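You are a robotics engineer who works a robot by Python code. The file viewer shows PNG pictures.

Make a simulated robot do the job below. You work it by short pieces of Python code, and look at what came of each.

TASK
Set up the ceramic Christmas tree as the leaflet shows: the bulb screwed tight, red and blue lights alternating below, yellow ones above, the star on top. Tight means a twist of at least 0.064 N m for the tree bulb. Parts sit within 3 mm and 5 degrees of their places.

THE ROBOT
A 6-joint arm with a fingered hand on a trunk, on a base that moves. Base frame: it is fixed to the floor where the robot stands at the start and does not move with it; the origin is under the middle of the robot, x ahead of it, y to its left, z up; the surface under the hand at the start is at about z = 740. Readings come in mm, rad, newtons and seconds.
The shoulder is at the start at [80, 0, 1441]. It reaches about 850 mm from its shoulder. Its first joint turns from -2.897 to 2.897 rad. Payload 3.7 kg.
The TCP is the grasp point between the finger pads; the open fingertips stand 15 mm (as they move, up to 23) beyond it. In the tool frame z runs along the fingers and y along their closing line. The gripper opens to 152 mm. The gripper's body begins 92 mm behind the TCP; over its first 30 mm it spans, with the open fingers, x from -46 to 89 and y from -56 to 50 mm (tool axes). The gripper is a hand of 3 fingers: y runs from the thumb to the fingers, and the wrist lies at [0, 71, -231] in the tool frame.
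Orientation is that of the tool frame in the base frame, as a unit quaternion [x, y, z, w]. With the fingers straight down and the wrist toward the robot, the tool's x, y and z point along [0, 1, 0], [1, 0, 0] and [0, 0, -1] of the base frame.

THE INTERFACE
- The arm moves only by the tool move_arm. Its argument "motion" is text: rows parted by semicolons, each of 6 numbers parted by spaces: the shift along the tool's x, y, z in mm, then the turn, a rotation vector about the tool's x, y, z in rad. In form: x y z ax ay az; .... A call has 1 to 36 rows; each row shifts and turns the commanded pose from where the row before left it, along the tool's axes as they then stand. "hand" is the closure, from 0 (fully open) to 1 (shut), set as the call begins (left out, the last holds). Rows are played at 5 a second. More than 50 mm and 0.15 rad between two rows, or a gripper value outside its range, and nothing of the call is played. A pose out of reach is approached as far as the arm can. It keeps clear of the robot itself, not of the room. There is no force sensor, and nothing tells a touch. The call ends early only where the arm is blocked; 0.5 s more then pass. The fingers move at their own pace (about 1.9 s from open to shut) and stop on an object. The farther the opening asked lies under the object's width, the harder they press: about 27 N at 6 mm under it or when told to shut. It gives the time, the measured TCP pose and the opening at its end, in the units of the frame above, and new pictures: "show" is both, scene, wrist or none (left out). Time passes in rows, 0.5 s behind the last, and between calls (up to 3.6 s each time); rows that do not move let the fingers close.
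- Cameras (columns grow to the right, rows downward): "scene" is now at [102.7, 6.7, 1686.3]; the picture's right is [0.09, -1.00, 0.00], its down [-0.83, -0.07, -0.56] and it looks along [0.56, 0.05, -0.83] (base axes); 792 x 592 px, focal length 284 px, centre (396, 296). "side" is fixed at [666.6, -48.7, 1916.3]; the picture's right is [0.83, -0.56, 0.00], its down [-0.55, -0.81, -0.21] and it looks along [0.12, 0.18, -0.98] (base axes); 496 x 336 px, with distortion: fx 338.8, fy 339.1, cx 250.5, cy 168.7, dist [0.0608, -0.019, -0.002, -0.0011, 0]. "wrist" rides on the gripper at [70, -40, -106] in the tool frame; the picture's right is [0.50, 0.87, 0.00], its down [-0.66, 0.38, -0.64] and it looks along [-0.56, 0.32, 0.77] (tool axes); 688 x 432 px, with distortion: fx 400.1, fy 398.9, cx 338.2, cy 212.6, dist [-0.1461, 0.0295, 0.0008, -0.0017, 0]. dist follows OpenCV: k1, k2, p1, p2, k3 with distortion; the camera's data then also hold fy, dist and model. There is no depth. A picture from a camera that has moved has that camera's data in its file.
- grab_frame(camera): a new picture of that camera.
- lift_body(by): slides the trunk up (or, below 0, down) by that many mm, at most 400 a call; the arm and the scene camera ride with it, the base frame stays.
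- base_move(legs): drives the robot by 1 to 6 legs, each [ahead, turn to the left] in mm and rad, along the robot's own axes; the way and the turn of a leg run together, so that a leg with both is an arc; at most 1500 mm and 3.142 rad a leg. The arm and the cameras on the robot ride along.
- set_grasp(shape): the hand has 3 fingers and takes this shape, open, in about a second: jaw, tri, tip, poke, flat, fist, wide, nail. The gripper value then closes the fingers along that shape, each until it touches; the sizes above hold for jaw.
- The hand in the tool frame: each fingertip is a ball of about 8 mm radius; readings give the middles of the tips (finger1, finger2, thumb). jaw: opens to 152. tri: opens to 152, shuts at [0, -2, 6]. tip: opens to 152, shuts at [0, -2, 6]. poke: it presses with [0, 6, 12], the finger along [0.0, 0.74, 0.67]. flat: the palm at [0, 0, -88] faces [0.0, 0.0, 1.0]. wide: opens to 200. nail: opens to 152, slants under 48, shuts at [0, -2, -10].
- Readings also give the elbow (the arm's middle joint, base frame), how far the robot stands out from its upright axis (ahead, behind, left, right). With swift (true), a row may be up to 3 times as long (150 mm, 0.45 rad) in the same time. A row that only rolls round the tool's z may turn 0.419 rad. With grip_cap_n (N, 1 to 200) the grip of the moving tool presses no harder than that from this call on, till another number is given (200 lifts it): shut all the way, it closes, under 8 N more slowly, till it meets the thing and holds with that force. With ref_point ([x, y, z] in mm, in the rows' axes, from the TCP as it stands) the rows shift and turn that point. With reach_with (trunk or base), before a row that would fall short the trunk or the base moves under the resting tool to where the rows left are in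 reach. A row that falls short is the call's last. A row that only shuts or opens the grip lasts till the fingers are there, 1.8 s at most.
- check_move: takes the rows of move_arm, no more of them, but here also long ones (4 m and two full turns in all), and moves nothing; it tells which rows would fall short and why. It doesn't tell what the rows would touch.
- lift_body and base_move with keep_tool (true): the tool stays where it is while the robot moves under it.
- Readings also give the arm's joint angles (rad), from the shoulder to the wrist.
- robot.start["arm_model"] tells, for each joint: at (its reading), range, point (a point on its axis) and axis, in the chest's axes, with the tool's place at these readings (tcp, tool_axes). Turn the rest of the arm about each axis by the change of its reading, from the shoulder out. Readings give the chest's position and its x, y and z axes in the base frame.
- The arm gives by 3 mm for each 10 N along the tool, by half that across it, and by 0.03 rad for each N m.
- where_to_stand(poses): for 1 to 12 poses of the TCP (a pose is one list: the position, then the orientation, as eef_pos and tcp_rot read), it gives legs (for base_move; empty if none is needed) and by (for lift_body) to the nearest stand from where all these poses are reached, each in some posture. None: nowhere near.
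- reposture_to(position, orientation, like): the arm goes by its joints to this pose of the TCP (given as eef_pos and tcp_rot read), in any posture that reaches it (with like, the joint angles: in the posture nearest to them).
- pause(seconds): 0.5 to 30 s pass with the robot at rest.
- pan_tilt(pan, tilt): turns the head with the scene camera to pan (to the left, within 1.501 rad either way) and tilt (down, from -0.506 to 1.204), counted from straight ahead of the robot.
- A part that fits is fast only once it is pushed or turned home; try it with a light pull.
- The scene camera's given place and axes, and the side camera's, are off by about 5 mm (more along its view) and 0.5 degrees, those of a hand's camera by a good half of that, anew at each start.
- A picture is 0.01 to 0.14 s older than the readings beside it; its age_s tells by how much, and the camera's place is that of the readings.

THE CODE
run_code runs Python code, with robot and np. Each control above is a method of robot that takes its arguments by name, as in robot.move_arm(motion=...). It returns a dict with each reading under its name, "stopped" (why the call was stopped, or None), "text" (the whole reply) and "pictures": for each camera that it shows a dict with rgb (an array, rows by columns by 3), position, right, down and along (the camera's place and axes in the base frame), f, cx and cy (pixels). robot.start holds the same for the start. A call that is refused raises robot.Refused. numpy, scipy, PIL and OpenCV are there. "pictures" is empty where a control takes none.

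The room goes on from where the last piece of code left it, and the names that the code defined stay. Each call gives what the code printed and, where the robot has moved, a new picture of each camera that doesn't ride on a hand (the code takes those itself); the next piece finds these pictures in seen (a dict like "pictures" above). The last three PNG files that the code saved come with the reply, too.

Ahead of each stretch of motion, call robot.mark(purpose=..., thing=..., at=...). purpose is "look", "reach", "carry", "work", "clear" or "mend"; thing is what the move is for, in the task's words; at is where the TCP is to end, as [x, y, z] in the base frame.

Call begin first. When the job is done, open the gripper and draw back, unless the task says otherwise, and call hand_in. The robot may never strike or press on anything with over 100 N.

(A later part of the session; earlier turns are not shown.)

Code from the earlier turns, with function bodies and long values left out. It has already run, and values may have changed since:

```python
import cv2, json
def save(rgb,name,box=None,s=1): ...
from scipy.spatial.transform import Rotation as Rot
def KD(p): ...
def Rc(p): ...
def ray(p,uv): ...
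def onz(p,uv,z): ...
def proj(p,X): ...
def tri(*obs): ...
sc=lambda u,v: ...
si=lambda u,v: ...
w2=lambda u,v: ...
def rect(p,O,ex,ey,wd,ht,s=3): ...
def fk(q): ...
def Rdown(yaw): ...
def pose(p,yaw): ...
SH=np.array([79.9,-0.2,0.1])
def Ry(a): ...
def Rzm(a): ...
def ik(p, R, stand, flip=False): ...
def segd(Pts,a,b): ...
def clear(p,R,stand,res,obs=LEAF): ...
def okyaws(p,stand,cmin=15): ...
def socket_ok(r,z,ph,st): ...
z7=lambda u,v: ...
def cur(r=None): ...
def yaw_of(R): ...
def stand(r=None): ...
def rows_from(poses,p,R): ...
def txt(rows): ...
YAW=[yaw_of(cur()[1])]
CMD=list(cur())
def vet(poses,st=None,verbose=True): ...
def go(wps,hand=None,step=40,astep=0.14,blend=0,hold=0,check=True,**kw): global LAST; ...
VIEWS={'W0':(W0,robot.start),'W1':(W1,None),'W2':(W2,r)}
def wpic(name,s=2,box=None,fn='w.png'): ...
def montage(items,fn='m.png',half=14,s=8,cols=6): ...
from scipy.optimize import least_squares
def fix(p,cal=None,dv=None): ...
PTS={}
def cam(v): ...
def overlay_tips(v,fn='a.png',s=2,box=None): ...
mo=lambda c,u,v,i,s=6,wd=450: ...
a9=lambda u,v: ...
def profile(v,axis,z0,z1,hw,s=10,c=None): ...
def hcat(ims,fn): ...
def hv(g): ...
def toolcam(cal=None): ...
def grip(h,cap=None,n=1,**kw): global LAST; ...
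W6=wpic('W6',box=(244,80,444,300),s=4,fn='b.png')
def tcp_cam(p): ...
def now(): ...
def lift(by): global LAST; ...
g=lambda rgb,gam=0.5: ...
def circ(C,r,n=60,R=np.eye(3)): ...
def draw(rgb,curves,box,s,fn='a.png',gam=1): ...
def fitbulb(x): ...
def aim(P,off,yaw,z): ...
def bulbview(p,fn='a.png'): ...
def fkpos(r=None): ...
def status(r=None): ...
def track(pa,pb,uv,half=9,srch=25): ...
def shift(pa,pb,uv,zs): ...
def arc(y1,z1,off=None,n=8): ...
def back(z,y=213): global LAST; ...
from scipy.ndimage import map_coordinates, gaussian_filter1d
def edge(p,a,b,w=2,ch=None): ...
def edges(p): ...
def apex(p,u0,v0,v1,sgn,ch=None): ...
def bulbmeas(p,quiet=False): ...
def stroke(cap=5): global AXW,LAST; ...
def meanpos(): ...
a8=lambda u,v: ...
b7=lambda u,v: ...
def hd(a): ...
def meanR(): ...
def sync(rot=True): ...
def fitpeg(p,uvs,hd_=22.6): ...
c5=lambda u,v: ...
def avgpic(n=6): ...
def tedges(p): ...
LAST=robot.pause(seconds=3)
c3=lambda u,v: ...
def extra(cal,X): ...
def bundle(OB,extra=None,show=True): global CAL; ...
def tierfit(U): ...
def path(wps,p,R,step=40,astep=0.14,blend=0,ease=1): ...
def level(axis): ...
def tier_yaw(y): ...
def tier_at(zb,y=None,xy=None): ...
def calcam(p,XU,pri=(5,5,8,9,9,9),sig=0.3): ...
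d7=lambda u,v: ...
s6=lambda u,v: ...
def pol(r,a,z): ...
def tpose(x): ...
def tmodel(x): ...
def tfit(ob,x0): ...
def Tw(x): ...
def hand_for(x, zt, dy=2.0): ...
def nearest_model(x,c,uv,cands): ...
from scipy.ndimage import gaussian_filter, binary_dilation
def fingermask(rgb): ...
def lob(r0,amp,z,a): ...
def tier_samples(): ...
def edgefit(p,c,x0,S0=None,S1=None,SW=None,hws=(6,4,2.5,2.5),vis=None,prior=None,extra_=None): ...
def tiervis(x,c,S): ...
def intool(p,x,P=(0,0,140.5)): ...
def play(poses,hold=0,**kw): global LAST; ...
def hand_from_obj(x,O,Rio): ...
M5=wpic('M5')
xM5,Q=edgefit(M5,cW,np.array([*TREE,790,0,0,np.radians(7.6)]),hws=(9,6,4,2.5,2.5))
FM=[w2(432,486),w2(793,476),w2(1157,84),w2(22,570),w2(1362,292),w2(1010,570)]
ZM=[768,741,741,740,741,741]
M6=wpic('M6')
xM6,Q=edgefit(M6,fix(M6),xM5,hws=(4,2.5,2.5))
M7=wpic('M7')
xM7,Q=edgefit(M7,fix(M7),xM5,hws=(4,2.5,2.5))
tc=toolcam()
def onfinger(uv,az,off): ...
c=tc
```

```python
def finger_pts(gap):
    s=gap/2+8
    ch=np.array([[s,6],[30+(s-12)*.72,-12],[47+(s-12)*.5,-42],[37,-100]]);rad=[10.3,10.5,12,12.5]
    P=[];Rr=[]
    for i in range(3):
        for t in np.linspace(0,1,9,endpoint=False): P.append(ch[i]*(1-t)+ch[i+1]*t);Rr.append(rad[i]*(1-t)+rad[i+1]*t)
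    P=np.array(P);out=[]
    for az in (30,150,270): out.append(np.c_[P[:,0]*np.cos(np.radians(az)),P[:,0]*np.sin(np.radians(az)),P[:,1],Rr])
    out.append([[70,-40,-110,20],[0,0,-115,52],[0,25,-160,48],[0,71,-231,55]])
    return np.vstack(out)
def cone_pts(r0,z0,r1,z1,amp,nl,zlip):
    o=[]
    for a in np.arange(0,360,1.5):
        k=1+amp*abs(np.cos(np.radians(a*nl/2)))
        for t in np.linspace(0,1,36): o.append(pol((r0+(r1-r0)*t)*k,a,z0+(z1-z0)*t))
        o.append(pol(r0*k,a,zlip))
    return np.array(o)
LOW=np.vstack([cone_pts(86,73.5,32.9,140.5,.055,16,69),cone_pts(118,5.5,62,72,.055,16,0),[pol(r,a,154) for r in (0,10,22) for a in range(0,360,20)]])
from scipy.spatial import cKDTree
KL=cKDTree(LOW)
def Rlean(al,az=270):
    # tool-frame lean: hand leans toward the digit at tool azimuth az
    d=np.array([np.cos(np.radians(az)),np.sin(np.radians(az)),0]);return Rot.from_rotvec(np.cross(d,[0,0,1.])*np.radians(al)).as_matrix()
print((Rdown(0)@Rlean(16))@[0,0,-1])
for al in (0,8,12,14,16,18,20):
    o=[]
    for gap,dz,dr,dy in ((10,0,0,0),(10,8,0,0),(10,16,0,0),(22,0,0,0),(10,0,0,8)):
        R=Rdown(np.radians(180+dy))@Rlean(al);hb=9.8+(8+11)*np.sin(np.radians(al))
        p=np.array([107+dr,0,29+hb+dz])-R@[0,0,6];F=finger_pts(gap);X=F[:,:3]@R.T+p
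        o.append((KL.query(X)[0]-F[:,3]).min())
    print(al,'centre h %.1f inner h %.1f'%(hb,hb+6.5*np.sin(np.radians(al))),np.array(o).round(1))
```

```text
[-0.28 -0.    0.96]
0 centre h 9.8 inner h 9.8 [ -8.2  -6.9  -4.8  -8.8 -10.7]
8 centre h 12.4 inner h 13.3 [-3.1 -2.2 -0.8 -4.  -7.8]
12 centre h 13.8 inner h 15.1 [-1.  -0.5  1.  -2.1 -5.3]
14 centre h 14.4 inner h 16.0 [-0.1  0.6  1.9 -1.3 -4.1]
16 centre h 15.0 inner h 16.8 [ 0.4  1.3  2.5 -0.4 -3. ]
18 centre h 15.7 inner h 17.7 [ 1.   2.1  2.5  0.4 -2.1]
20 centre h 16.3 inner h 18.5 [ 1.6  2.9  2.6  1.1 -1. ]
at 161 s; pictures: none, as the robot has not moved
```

```python
TZ=790.5;TY=7.6;TC=np.array([702.2,312.6])
def tierw(P): return np.array(P)@Rzm(np.radians(TY)).T+np.r_[TC,TZ]
SOCK={k:tierw(pol(107,a,29)) for k,a in (('far',0),('left',90),('near',180),('right',270))};print(SOCK)
RACK={'r0':[741.2,-291.2],'b1':PTS['b1'][:2],'y2':PTS['y2'][:2],'b3':[878.2,-274.3],'y4':PTS['y4'][:2],'y1':PTS['y1'][:2],'r2':[826.4,-230.0],'y3':[871.8,-224.2]};RACK={k:np.array(v,float) for k,v in RACK.items()}
STAR=np.array([917.4,-218.4]);RZ=759.3
def light_pts(xy,z): return np.array([[xy[0]+r*np.cos(a),xy[1]+r*np.sin(a),z+h] for r,h in ((6.5,0),(6.5,5),(6.5,10),(6.5,13.5),(4.7,18),(3,23),(1,28.5)) for a in np.linspace(0,6.28,12,endpoint=False)])
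STARP=np.array([[*(STAR+hd(97)*u),z] for u in range(-27,28,4) for z in range(760,826,4) if abs(u)<6 or z>772])
LEFT=set(RACK)
def rack_obs(skip): return np.vstack([light_pts(RACK[k],RZ) for k in LEFT if k!=skip]+[STARP])
def handclear(p,R,gap,K):
    F=finger_pts(gap);X=F[:,:3]@R.T+p;return (K.query(X)[0]-F[:,3]).min()
TRl=np.array([531,111,1002.]);TLl=np.array([480,528,1002.]);BRl=np.array([382,94,745.]);BLl=np.array([331,511,745.])
uu,vv=np.meshgrid(np.linspace(0,1,42),np.linspace(0,1,29))
LEAF=((TRl*(1-uu[...,None])+TLl*uu[...,None])*(1-vv[...,None])+(BRl*(1-uu[...,None])+BLl*uu[...,None])*vv[...,None]).reshape(-1,3)
KF=cKDTree(LEAF)
def clear(p,R,stand,res,obs=None):
    q,E,W,m,d=res;S=np.array([stand[0],stand[1],stand[3]])+Rzm(stand[2])@SH
    return min(segd(LEAF,S,E)-62,segd(LEAF,E,W)-50,handclear(np.array(p),R,20,KF))
AL=16;G=np.array([0,0,6.]);HG=14.6
def gpose(P,yaw,lean=None):
    R=Rdown(np.radians(yaw))@(Rlean(AL) if lean is None else lean);return np.array(P)-R@G,R
def rep(P,yaw,cz,lean=None):
    st=(*stand()[:3],cz);p,R=gpose(P,yaw,lean);r=ik(p,R,st)
    return 'x' if r is None else 'm%.2f d%.0f c%.0f j7 %.1f'%(r[3],r[4],clear(p,R,st,r),r[0][6])
for k,y in (('right',97.6),('near',7.6),('far',187.6),('left',277.6)):
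    for cz in (1335,1425,1476): print(k,cz,rep(SOCK[k]+[0,0,HG-2],y,cz),'|',rep(SOCK[k]+[0,0,HG+60],y,cz))
for k,cz in (('r0',1425),('b1',1425),('b3',1335),('r2',1335)):
    K=cKDTree(rack_obs(k));print(k)
    for y in range(-170,181,30):
        P=np.r_[RACK[k],RZ+HG];print('  ',y,'%.0f'%handclear(*gpose(P,y),24,K),rep(P,y,cz),'|',rep(P+[0,0,100],y,cz))
    LEFT.discard(k)
LEFT=set(RACK)
```

```text
{'far': array([808.26, 326.75, 819.5 ]), 'left': array([688.05, 418.66, 819.5 ]), 'near': array([596.14, 298.45, 819.5 ]), 'right': array([716.35, 206.54, 819.5 ])}
right 1335 m-0.13 d468 c8 j7 -1.2 | m-0.32 d437 c5 j7 -1.3
right 1425 m0.18 d523 c60 j7 -1.0 | m-0.04 d484 c69 j7 -1.1
right 1476 m0.39 d558 c97 j7 -0.9 | m0.14 d516 c107 j7 -1.0
near 1335 m-0.13 d468 c-14 j7 1.2 | m-0.32 d438 c-9 j7 1.3
near 1425 m0.18 d523 c18 j7 1.0 | m-0.04 d484 c-2 j7 1.1
near 1476 m0.39 d558 c18 j7 1.0 | m0.14 d516 c-2 j7 1.0
far 1335 m0.58 d595 c102 j7 -2.4 | m0.51 d571 c93 j7 -2.5
far 1425 x | x
far 1476 x | x
left 1335 m0.57 d595 c79 j7 2.4 | m0.50 d572 c70 j7 2.5
left 1425 x | x
left 1476 x | x
r0
   -170 -9 m0.81 d565 c216 j7 2.2 | m0.54 d498 c203 j7 2.3
   -140 9 m0.74 d566 c217 j7 1.7 | m0.36 d499 c204 j7 1.8
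   -110 12 m0.54 d567 c219 j7 1.2 | m0.15 d501 c205 j7 1.4
   -80 9 m0.37 d568 c220 j7 0.7 | m-0.04 d501 c206 j7 0.8
   -50 6 m0.27 d568 c220 j7 0.2 | m-0.15 d502 c206 j7 0.3
   -20 15 m0.28 d568 c220 j7 -0.3 | m-0.14 d502 c205 j7 -0.3
   10 23 m0.39 d568 c219 j7 -0.8 | m-0.01 d501 c205 j7 -0.9
   40 14 m0.56 d567 c217 j7 -1.3 | m0.18 d500 c204 j7 -1.4
   70 4 m0.77 d566 c216 j7 -1.7 | m0.39 d499 c203 j7 -1.9
   100 11 m0.74 d565 c215 j7 -2.3 | m0.56 d498 c202 j7 -2.4
   130 22 m0.14 d564 c214 j7 -2.9 | m0.09 d498 c202 j7 -2.9
   160 6 m0.22 d564 c215 j7 2.8 | m0.16 d498 c202 j7 2.8
b1
   -170 -9 m0.69 d589 c247 j7 2.2 | m0.62 d526 c221 j7 2.4
   -140 9 m0.68 d590 c249 j7 1.7 | m0.45 d527 c222 j7 1.9
   -110 8 m0.66 d591 c251 j7 1.2 | m0.24 d528 c223 j7 1.4
   -80 -7 m0.50 d592 c253 j7 0.8 | m0.05 d529 c224 j7 0.9
   -50 6 m0.40 d593 c254 j7 0.3 | m-0.07 d530 c224 j7 0.3
   -20 15 m0.39 d593 c253 j7 -0.2 | m-0.08 d530 c224 j7 -0.3
   10 11 m0.48 d592 c252 j7 -0.7 | m0.02 d529 c223 j7 -0.8
   40 9 m0.64 d591 c250 j7 -1.1 | m0.21 d528 c222 j7 -1.3
   70 4 m0.68 d590 c248 j7 -1.6 | m0.42 d527 c221 j7 -1.8
   100 11 m0.69 d589 c246 j7 -2.1 | m0.60 d526 c220 j7 -2.3
   130 17 m0.25 d589 c245 j7 -2.8 | m0.17 d525 c220 j7 -2.8
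   160 5 m0.15 d589 c245 j7 2.9 | m0.09 d525 c220 j7 2.9
b3
   -170 -9 m0.59 d593 c237 j7 2.4 | m0.47 d547 c229 j7 2.5
   -140 -9 m0.62 d594 c239 j7 1.9 | m0.37 d548 c230 j7 2.0
   -110 5 m0.57 d595 c241 j7 1.4 | m0.17 d549 c231 j7 1.6
   -80 -7 m0.39 d596 c242 j7 0.9 | m-0.03 d550 c232 j7 1.1
   -50 -2 m0.26 d597 c243 j7 0.4 | m-0.17 d551 c232 j7 0.5
   -20 4 m0.23 d597 c243 j7 -0.1 | m-0.21 d551 c232 j7 -0.1
   10 -9 m0.30 d597 c242 j7 -0.6 | m-0.12 d551 c231 j7 -0.7
   40 9 m0.46 d596 c241 j7 -1.1 | m0.05 d550 c230 j7 -1.3
   70 4 m0.61 d595 c239 j7 -1.6 | m0.26 d548 c229 j7 -1.8
   100 -1 m0.63 d593 c237 j7 -2.1 | m0.44 d547 c228 j7 -2.2
   130 3 m0.35 d593 c236 j7 -2.6 | m0.27 d546 c228 j7 -2.7
   160 6 m-0.01 d593 c236 j7 3.0 | m-0.04 d546 c228 j7 3.0
r2
   -170 -9 m0.48 d538 c177 j7 2.5 | m0.37 d487 c184 j7 2.6
   -140 9 m0.56 d539 c178 j7 2.0 | m0.22 d488 c185 j7 2.1
   -110 4 m0.35 d540 c179 j7 1.5 | m0.03 d489 c186 j7 1.7
   -80 8 m0.15 d541 c180 j7 1.0 | m-0.18 d490 c186 j7 1.2
   -50 5 m0.01 d542 c180 j7 0.5 | m-0.34 d491 c186 j7 0.6
   -20 5 m-0.03 d542 c180 j7 -0.1 | m-0.39 d491 c186 j7 -0.1
   10 -9 m0.04 d542 c180 j7 -0.6 | m-0.31 d491 c185 j7 -0.8
   40 9 m0.20 d541 c179 j7 -1.2 | m-0.13 d490 c185 j7 -1.3
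   70 4 m0.41 d540 c178 j7 -1.6 | m0.08 d489 c184 j7 -1.8
   100 -7 m0.61 d539 c177 j7 -2.1 | m0.27 d487 c183 j7 -2.3
   130 5 m0.34 d538 c177 j7 -2.7 | m0.28 d487 c183 j7 -2.7
   160 6 m-0.07 d538 c177 j7 3.1 | m-0.08 d486 c183 j7 3.1
at 161 s; pictures: none, as the robot has not moved
```

```python
def LV(al,az=270): return Rot.from_matrix(Rlean(al,az)).as_rotvec()
def state():
    R=CMD[1];z=R[:,2];ax=np.cross([0,0,-1.],z);s=np.linalg.norm(ax)
    T=Rot.from_rotvec(ax/s*np.arcsin(s)).as_matrix() if s>1e-9 else np.eye(3)
    y=yaw_of(T.T@R);y+=360*round((YAW[0]-y)/360)
    return np.r_[CMD[0]+R@G,y,Rot.from_matrix(Rdown(np.radians(y)).T@R).as_rotvec()]
def topose(q):
    R=Rdown(np.radians(q[3]))@Rot.from_rotvec(q[4:]).as_matrix();return q[:3]-R@G,R
def gpath(wps,step=45,astep=0.135,blend=0,ease=1):
    N=np.array([state()]+[np.r_[a,b,c] for a,b,c in wps],float)
    def ln(d): return np.maximum(np.linalg.norm(d[...,:3],axis=-1)/step,np.hypot(np.radians(d[...,3]),np.linalg.norm(d[...,4:],axis=-1))/astep)
    pts=[N[0]]
    for i in range(1,len(N)-1):
        a,b,c=N[i-1],N[i],N[i+1];la=np.linalg.norm((a-b)[:3]);lc=np.linalg.norm((c-b)[:3])
        if blend>0 and min(la,lc)>1:
            A=b+(a-b)*min(blend/la,.5);C=b+(c-b)*min(blend/lc,.5)
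            pts+=[(1-t)**2*A+2*t*(1-t)*b+t*t*C for t in np.linspace(0,1,9)]
        else: pts.append(b)
    pts=np.array(pts+[N[-1]]);s=np.r_[0,np.cumsum(ln(np.diff(pts,axis=0))+1e-9)]
    n=max(1,int(np.ceil(s[-1]-1e-6)))
    if n>=3 and ease:
        ramp=np.arange(1,ease+1)/(ease+1);wts=np.r_[ramp,np.ones(max(n-ease,0)),ramp[::-1]]
    else: wts=np.ones(n)
    ts=np.cumsum(wts)/wts.sum()*s[-1]
    return np.array([np.interp(ts,s,pts[:,k]) for k in range(7)]).T
OBST={'tree':KL}
def obst():
    P=[tierw(LOW)]+PLACED+[STARP]*STARIN[0]+[light_pts(RACK[k],RZ) for k in LEFT];return cKDTree(np.vstack(P))
PLACED=[];STARIN=[1];HELD=[None];GAP=[50]
def vet2(Q,st=None,gap=None):
    st=st or stand();K=obst();gap=gap or GAP[0];out=[];q7=None
    for q in Q:
        p,R=topose(q);r=ik(p,R,st)
        if r is None: print('unreachable',q[:4]);return False
        if q7 is not None and abs(r[0][6]-q7)>1: print('j7 wrap',q[:4]);return False
        q7=r[0][6];c=handclear(p,R,gap,K);hc=99
        if HELD[0] is not None: hc=K.query(HELD[0]@R.T+p)[0].min()
        out.append((r[3],r[4],clear(p,R,st,r),c,hc,min(segd(K.data,r[1],r[2])-50,99)))
    o=np.array(out);print('vet %d rows: joints %.2f reach %.0f leaflet %.0f hand %.0f (row %d) held %.0f forearm %.0f'%(len(Q),o[:,0].min(),o[:,1].max(),o[:,2].min(),o[:,3].min(),o[:,3].argmin(),o[:,4].min(),o[:,5].min()))
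    return o[:,0].min()>0.015 and o[:,1].max()<604 and o[:,2].min()>4 and o[:,3].min()>-3 and o[:,5].min()>5
def gm(wps,hand=None,pre=0,hold=0,check=True,dry=False,cap=None,**kw):
    global LAST
    Q=gpath(wps,**kw)
    if hand is not None and hand<0.99 and not dry: GAP[0]=152*(1-hand)
    ok=vet2(Q)
    if dry: return ok
    assert ok or not check
    poses=[topose(q) for q in Q];rows=[np.zeros(6)]*pre+rows_from(poses,*CMD)+[np.zeros(6)]*hold;a={}
    if hand is not None: a['hand']=float(hand)
    if cap: a['grip_cap_n']=cap
    for i in range(0,len(rows),36):
        LAST=robot.move_arm(motion=txt(rows[i:i+36]),**a)
        if LAST['stopped']: print(LAST['text']);break
    CMD[0],CMD[1]=poses[-1];YAW[0]=Q[-1][3];status()
Z0=np.zeros(3)
sync();s=state();print(s)
robot.mark(purpose='clear',thing='lower tier',at=list(CMD[0]+[0,0,30]))
gm([(s[:3]+[0,0,30],s[3],Z0)],hand=hv(50),pre=2,step=20,check=False)
N1p=wpic('N1',fn='b.png')
xN,Q=edgefit(N1p,fix(N1p),np.array([*TC,TZ,0,0,np.radians(TY)]))
sync();s=state()
P=np.r_[RACK['r0'],RZ+HG]
robot.mark(purpose='reach',thing='red light',at=list(P+[0,0,51]))
gm([([715,170,975],160,LV(4)),(P+[0,30,130],108,LV(AL)),(P+[0,0,86],105,LV(AL))],hand=hv(26),blend=80)
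lift(-41)
R0a=wpic('R0a')
```

```text
[702.58 312.62 939.78 187.89  -0.01  -0.01  -0.  ]
vet 2 rows: joints 0.61 reach 501 leaflet 110 hand 5 (row 0) held 99 forearm 99
t 162.8 cmd [702.58 312.62 975.78] yaw 187.9 | cam [-0.8 -0.4 -2. ] eef [-0.8 -0.9 -3.6] fk [-0.8  0.2 -1.9] | rot [ 4.  5. -2.] gap 88.5 cz 1477.6 
fit [702.77 312.87 791.03] tilt [0.09 0.12] yaw 8.12 n 173 med res 0.47
vet 16 rows: joints 0.36 reach 542 leaflet 109 hand 14 (row 0) held 99 forearm 99
t 166.5 cmd [ 741.63 -292.8   865.67] yaw 105.0 | cam [-0.7 -2.1  2.3] eef [-0.  -1.2  1.6] fk [-0.2 -1.4  3.2] | rot [ 1. -0. -2.] gap 24.8 cz 1477.6 
t 167.6 cmd [ 741.63 -292.8   824.67] yaw 105.0 | cam [-0.7 -0.9  4.2] eef [-0.9 -1.4  1.9] fk [ 0.1 -1.6  2.2] | rot [-1. -1. -1.] gap 24.8 cz 1437.4
at 168 s; pictures: scene, side, b.png, w.png
```

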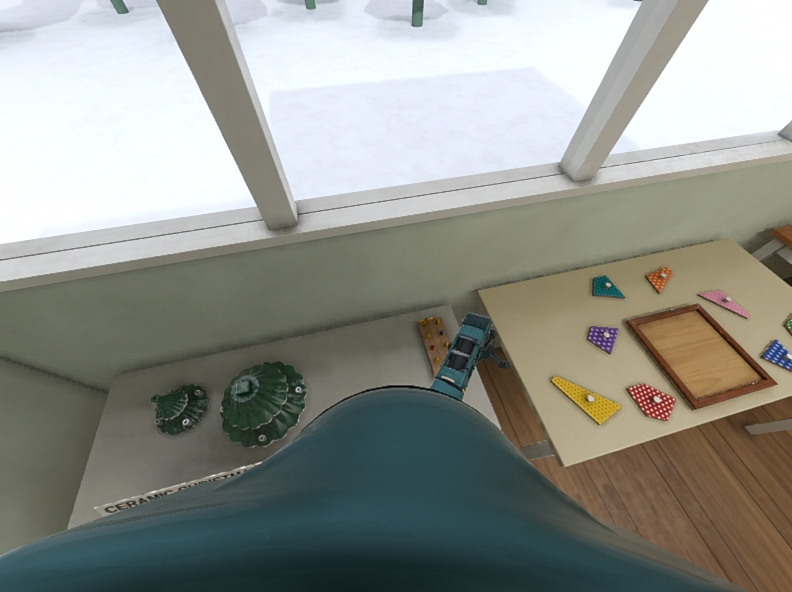

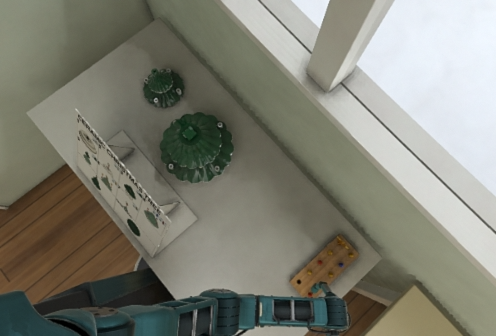

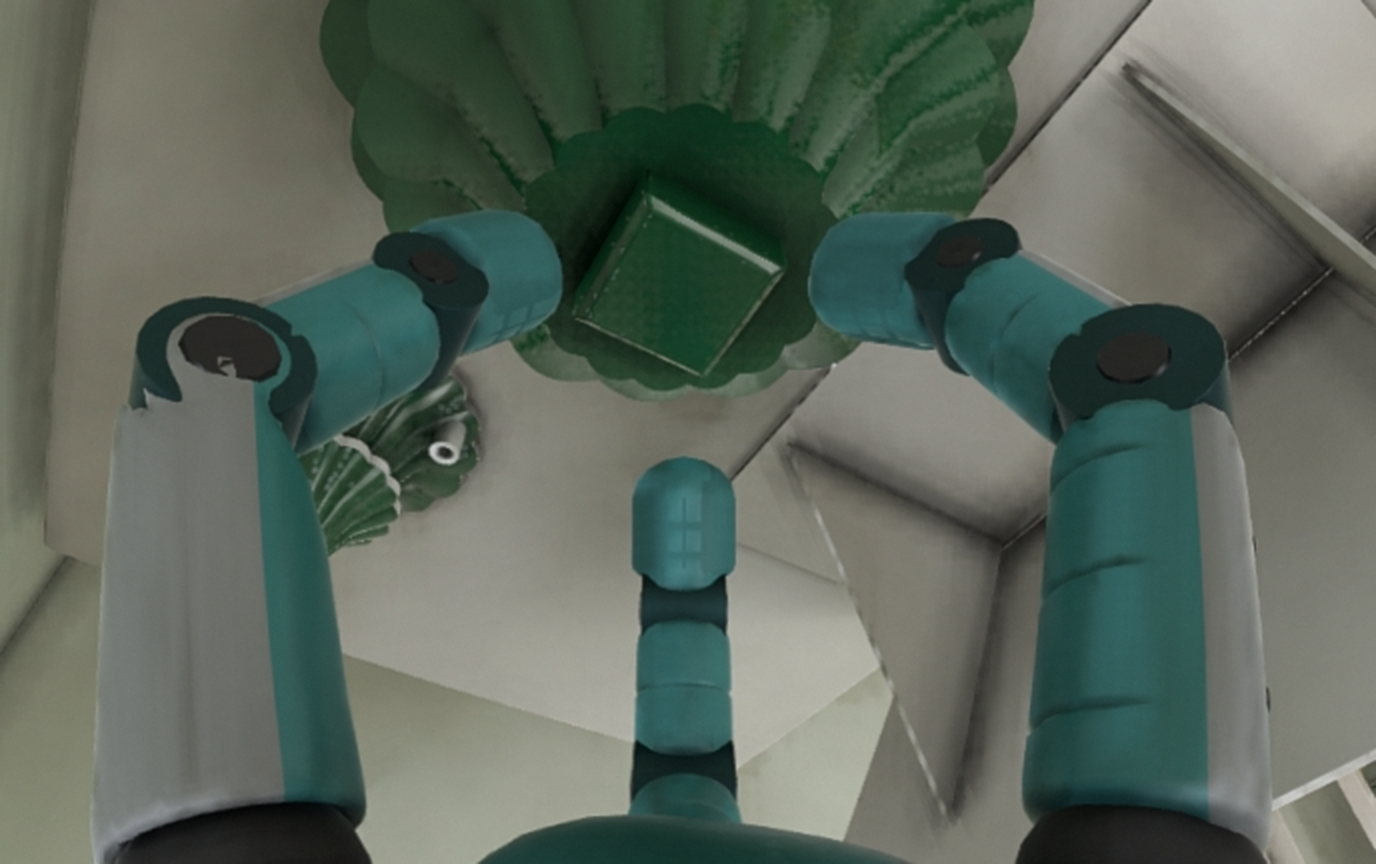

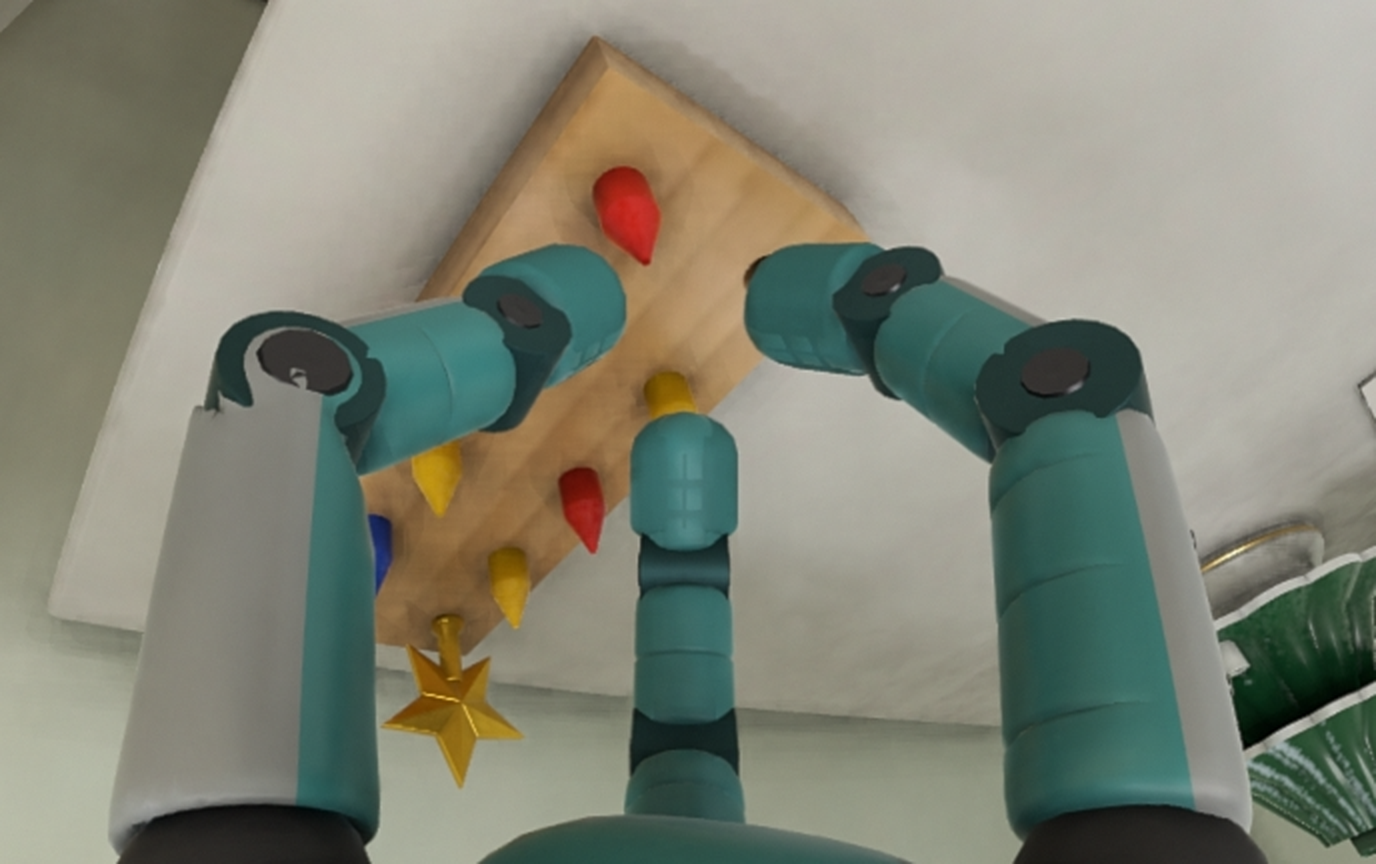

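```python
TC=np.array([702.5,312.7]);TZ=790.8;TY=7.85
BODY=np.vstack([circ([0,0,h],r,48) for r,h in ((6.5,0),(6.5,13.5),(1.0,28.6))])
PINL=[12.0];PINR=[3.0]
def bodies(pin): return [BODY]+([np.vstack([circ([0,0,h],PINR[0],32) for h in (0,-PINL[0])])] if pin else [])
def lpose(x): return Rot.from_rotvec([x[3],x[4],0]).as_matrix(),np.array(x[:3])
def hull(c,P):
    uv=proj(c,P).astype(np.float32);return cv2.convexHull(uv)[:,0].astype(float)
def lightmask_score(rgb,col):
    f=rgb.astype(float)+1;s=f.sum(2)+30
    return {'r':(f[...,0]-f[...,1])/s,'b':(f[...,2]-f[...,0])/s,'y':(f[...,0]+f[...,1]-2.6*f[...,2])/s*.6}[col]*255
def fitlight(p,c,x0,col,free=(1,1,1,0,0),prior=(5,5,5,.1,.1),pin=False,hws=(7,4,2.5,2),R0=None,Bs=None,quiet=False,skip=None):
    Gm=gaussian_filter(lightmask_score(p['rgb'],col),.6);x=np.array(x0,float);fr=np.array(free,bool);Bs=Bs or bodies(pin);R0=np.eye(3) if R0 is None else R0
    thr={'r':45,'b':25,'y':52}[col]
    def pts(x,B): R,o=lpose(x);return B@(R@R0).T+o
    for hw in hws:
        Hs=[hull(c,pts(x,B)) for B in Bs];E=[]
        for k,Hk in enumerate(Hs):
            cl=np.vstack([Hk,Hk[:1]]);sl=np.r_[0,np.cumsum(np.linalg.norm(np.diff(cl,axis=0),axis=1))];ctr=Hk.mean(0)
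            at=lambda s:np.array([np.interp(s%sl[-1],sl,cl[:,0]),np.interp(s%sl[-1],sl,cl[:,1])])
            for s in np.arange(0,sl[-1],1.5):
                a=at(s);tn=at(s+1)-at(s-1);tn/=np.linalg.norm(tn);n=np.array([tn[1],-tn[0]]);n*=np.sign(n@(a-ctr))
                if any(cv2.pointPolygonTest(Hj.astype(np.float32),(float(a[0]),float(a[1])),True)>-1.5 for j,Hj in enumerate(Hs) if j!=k): continue
                if skip is not None and skip(a): continue
                t=np.arange(-hw,hw+.01,.1);pr=map_coordinates(Gm,(a+t[:,None]*n)[:,::-1].T,order=1,mode='nearest');gr=-np.gradient(gaussian_filter1d(pr,4))*10;j=gr.argmax()
                if 0<j<len(t)-1 and gr[j]>4 and map_coordinates(Gm,(a+(t[j]-1.5)*n)[::-1,None],order=1)[0]>thr*.8: E.append((k,a+t[j]*n,n))
        ks=np.array([e[0] for e in E]);Q=np.array([e[1] for e in E]);Nn=np.array([e[2] for e in E])
        def f(v):
            y=x.copy();y[fr]=v;r=np.zeros(len(Q))
            for k,B in enumerate(Bs):
                m=ks==k
                if m.any(): r[m]=(proj(c,pts(y,B))@Nn[m].T).max(0)-(Q[m]*Nn[m]).sum(1)
            return np.r_[r/.5,((y-x0)/prior)[fr]]
        s=least_squares(f,x[fr],loss='cauchy',x_scale=np.array([1,1,1,.03,.03])[fr]);x[fr]=s.x
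    if not quiet: print('light',x[:3],'tilt',np.degrees(x[3:]),'n',len(Q),'med res %.2f'%(np.median(np.abs(s.fun[:len(Q)]))*.5))
    return x,Q,[hull(c,pts(x,B)) for B in Bs]
def showfit(p,res,half=55,s=6,extra=[],ctr=None):
    x,Q,Hs=res;m=(Hs[0].mean(0) if ctr is None else np.array(ctr)).round().astype(int)
    return draw(p['rgb'],[(np.vstack([H,H[:1]]),(0,255,0)) for H in Hs]+[([q],(255,255,255)) for q in Q[::2]]+extra,(m[0]-half,m[1]-half,m[0]+half,m[1]+half),s,None,0.75)
ims=[]
for v,k in (('W4','r0'),('W4','b1'),('W4','y2'),('R0a','r0'),('R0a','r2'),('R0a','y3')):
    c=cam(v);res=fitlight(VIEWS[v][0],c,[*RACK[k],RZ,0,0],k[0],prior=(5,5,1,1,1));print('   ',v,k,RACK[k]);ims.append(showfit(VIEWS[v][0],res,half=38,s=6))
hcat(ims[:3],'a.png');hcat(ims[3:],'b.png')
```

```text
light [ 741.24 -291.16  758.66] tilt [0. 0.] n 99 med res 0.39
    W4 r0 [ 741.2 -291.2]
light [ 787.86 -285.25  757.86] tilt [0. 0.] n 98 med res 0.21
    W4 b1 [ 786.96 -285.3 ]
light [ 835.96 -278.76  755.5 ] tilt [0. 0.] n 108 med res 0.19
    W4 y2 [ 832.27 -279.98]
light [ 742.9  -288.38  756.32] tilt [0. 0.] n 85 med res 0.12
    R0a r0 [ 741.2 -291.2]
light [ 833.7  -222.32  752.82] tilt [0. 0.] n 69 med res 0.10
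    R0a r2 [ 826.4 -230. ]
light [ 879.81 -217.96  754.31] tilt [0. 0.] n 66 med res 0.12
    R0a y3 [ 871.8 -224.2]
at 168 s; pictures: a.png, b.png
```

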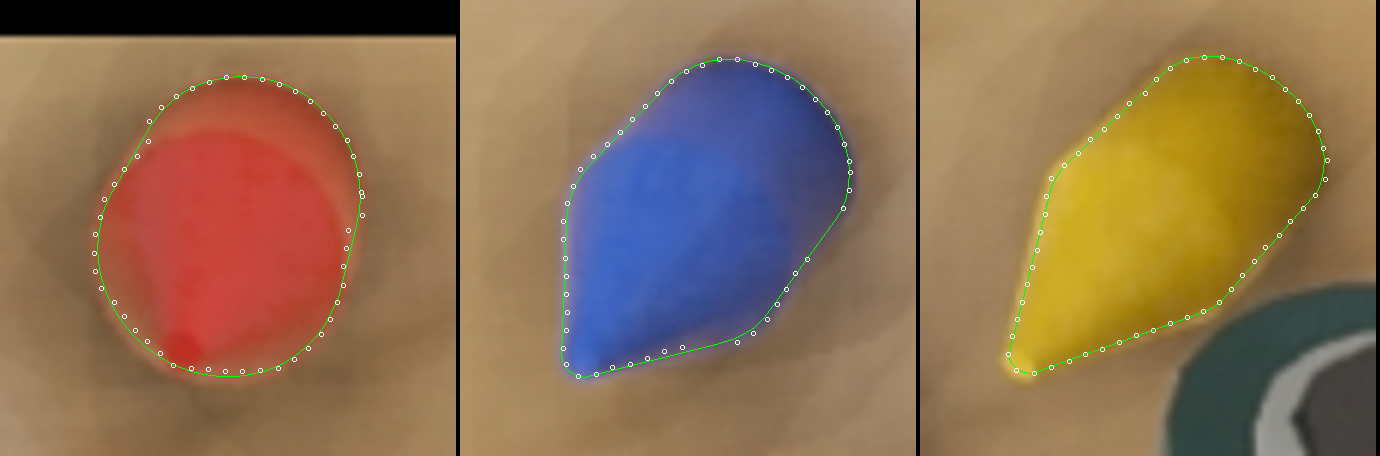

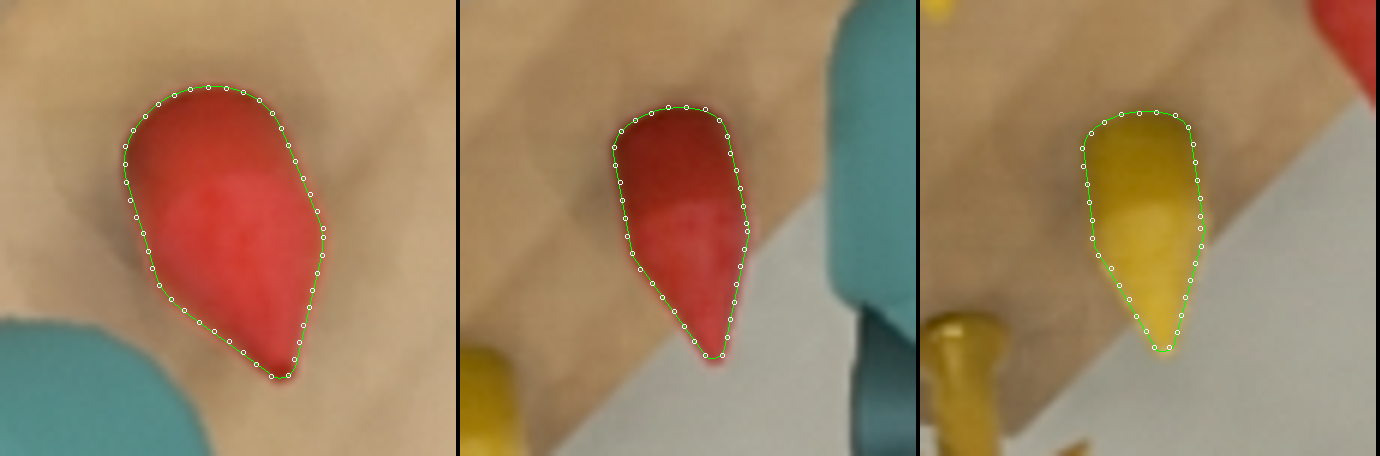

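```python
def look(name,fn='w.png',**kw):
    p=wpic(name,fn=fn,**kw);t,R=tcp_cam(p);tm,Rm=meanpos(),meanR();dR=Rm@R.T
    c=fix(p);q=dict(c);q['position']=tm+dR@(c['position']-t)
    for k in ('right','down','along'): q[k]=dR@c[k]
    CAMS[name]=(q,tm,Rm);return p,q
CAMS={}
p,c=look('R0a')
for k in ('r0','r2','y3'): fitlight(p,c,[*RACK[k],RZ,0,0],k[0],free=(1,1,0,0,0));print('  ',k,RACK[k])
x,_,_=fitlight(p,c,[*RACK['r0'],RZ,0,0],'r',free=(1,1,0,0,0))
sync();P=np.r_[x[:2],RZ+HG+0.5];LEFT.discard('r0')
robot.mark(purpose='reach',thing='red light',at=list(gpose(P,105)[0]))
gm([(P+[0,0,22],105,LV(AL)),(P,105,LV(AL))],hand=hv(23),step=12,blend=10)
p,c=look('R0b');print(LAST['fingertips'])
res=fitlight(p,c,[*x[:2],RZ,0,0],'r',free=(1,1,0,0,0));print('grasp point',CAMS['R0b'][1]+CAMS['R0b'][2]@G)
showfit(p,res,half=80,s=6).save('a.png')
```

```text
light [ 741.88 -291.28  759.3 ] tilt [0. 0.] n 88 med res 0.32
   r0 [ 741.2 -291.2]
light [ 827.3  -229.96  759.3 ] tilt [0. 0.] n 73 med res 0.62
   r2 [ 826.4 -230. ]
light [ 873.04 -224.54  759.3 ] tilt [0. 0.] n 69 med res 0.42
   y3 [ 871.8 -224.2]
light [ 741.88 -291.28  759.3 ] tilt [0. 0.] n 88 med res 0.32
vet 5 rows: joints 0.60 reach 574 leaflet 212 hand 13 (row 4) held 99 forearm 99
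t 169.2 cmd [ 742.31 -292.88  780.17] yaw 105.0 | cam [1.2 1.1 1.5] eef [0.8 1.  0. ] fk [ 1.   1.4 -0.2] | rot [-3. -1. -1.] gap 22.7 cz 1437.4 
[[16.9, 10.3, 6.1], [-17.1, 10.3, 5.4], [-0.3, -18.8, 6.0]]
light [ 741.91 -291.26  759.3 ] tilt [0. 0.] n 114 med res 0.89
grasp point [ 742.86 -290.14  774.85]
at 169 s; pictures: scene, side, w.png, a.png
```

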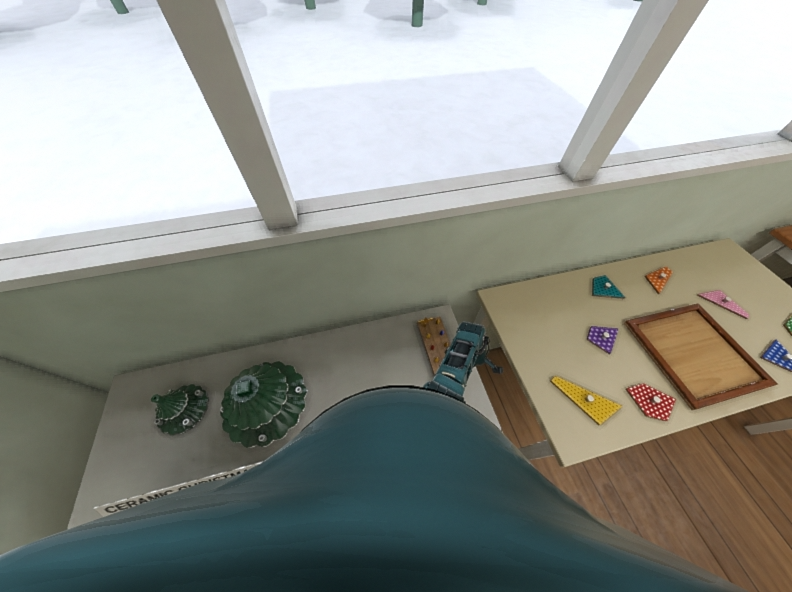

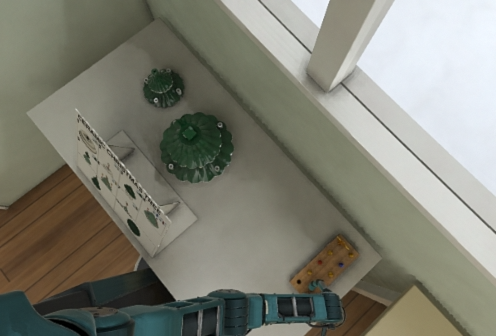

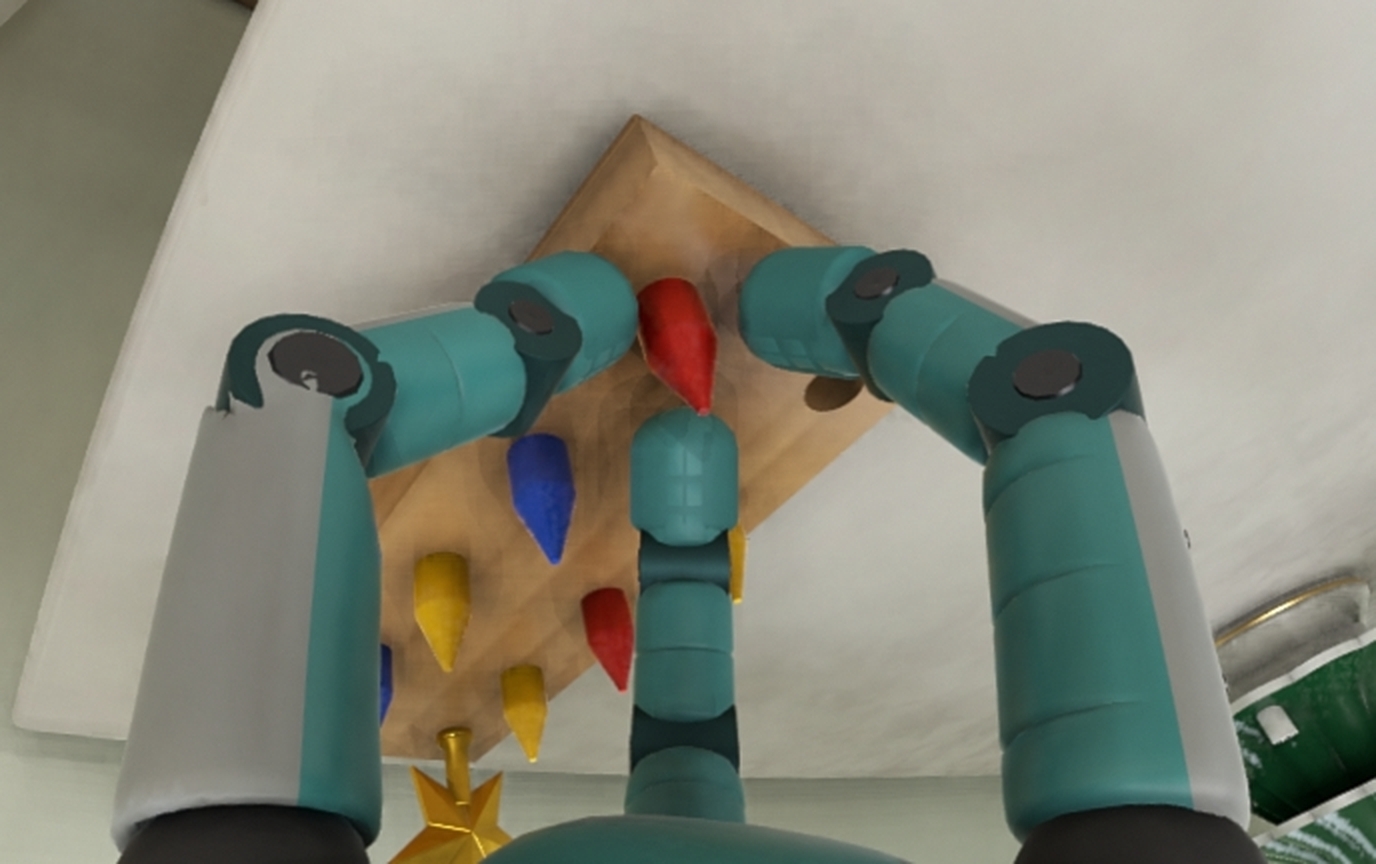

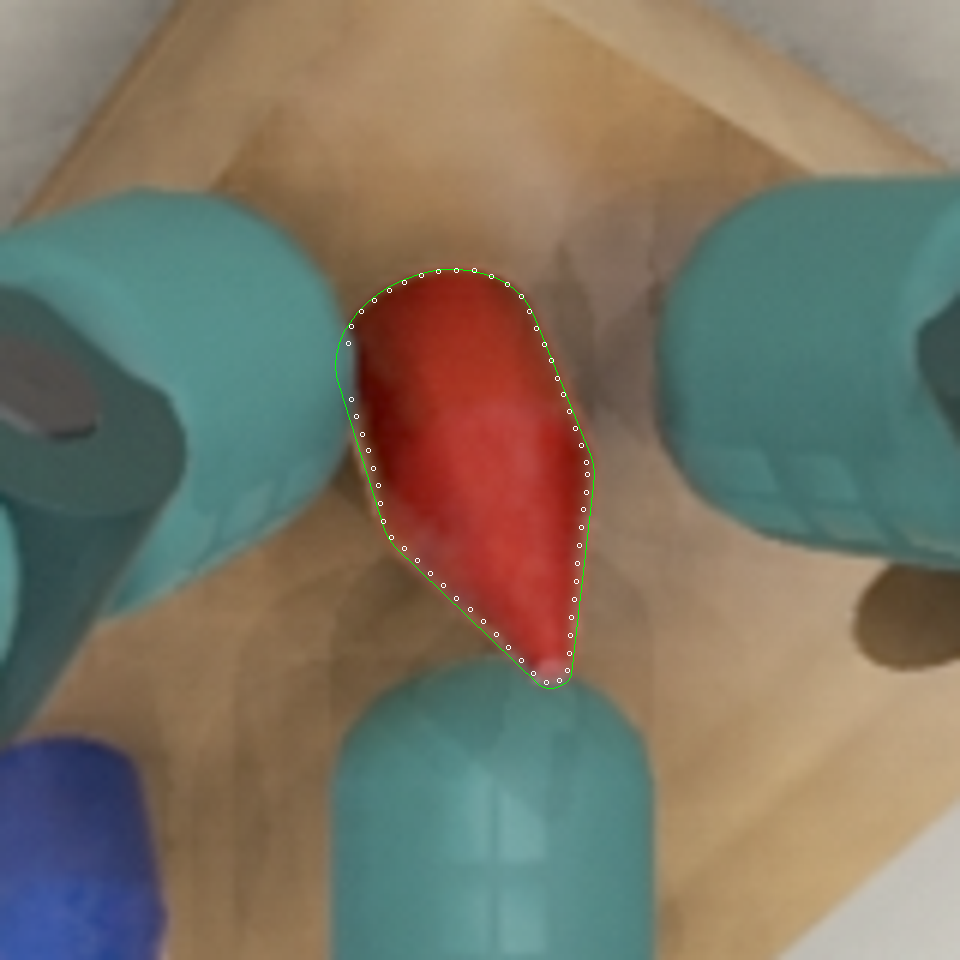

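```python
s=state()
gm([(s[:3]+[-0.9,-1.4,-0.5],s[3],s[4:])],hand=1,cap=7,hold=4);print(LAST['fingertips'])
p,c=look('R0c');resc=fitlight(p,c,[*x[:2],RZ,0,0],'r',free=(1,1,0,1,1),prior=(2,2,1,.05,.05));a=showfit(p,resc,half=60,s=5,ctr=(342,165))
GAP[0]=10;s=state()
robot.mark(purpose='carry',thing='red light',at=list(CMD[0]+[0,0,40]))
gm([(s[:3]+[0,0,40],s[3],s[4:])],step=10);print(LAST['fingertips'])
p,c=look('R0d')
b=draw(p['rgb'],[],(282,105,402,225),5,None,0.75);hcat([a,b],'a.png')
```

```text
vet 1 rows: joints 0.66 reach 575 leaflet 226 hand 13 (row 0) held 99 forearm 99
t 170.3 cmd [ 741.41 -294.28  779.67] yaw 105.0 | cam [ 0.1  0.8 -0.6] eef [ 1.6  1.7 -0.7] fk [ 1.5  1.2 -0.9] | rot [-2. -0. -1.] gap 9.7 cz 1437.3 
[[11.2, 5.8, 6.4], [-10.3, 5.0, 5.1], [0.9, -12.8, 6.6]]
light [ 742.55 -290.99  759.3 ] tilt [ 1.3  -1.48] n 71 med res 0.31
vet 5 rows: joints 0.60 reach 571 leaflet 213 hand 16 (row 0) held 99 forearm 99
t 171.7 cmd [ 741.41 -294.28  819.67] yaw 105.0 | cam [-0.6  1.5  1. ] eef [-0.5  2.1 -0.6] fk [ 0.8  1.6 -0.7] | rot [-2. -1.  1.] gap 9.5 cz 1437.4 
[[11.2, 5.8, 6.4], [-10.3, 5.0, 5.1], [0.9, -12.8, 6.6]]
at 172 s; pictures: scene, side, w.png, a.png
```

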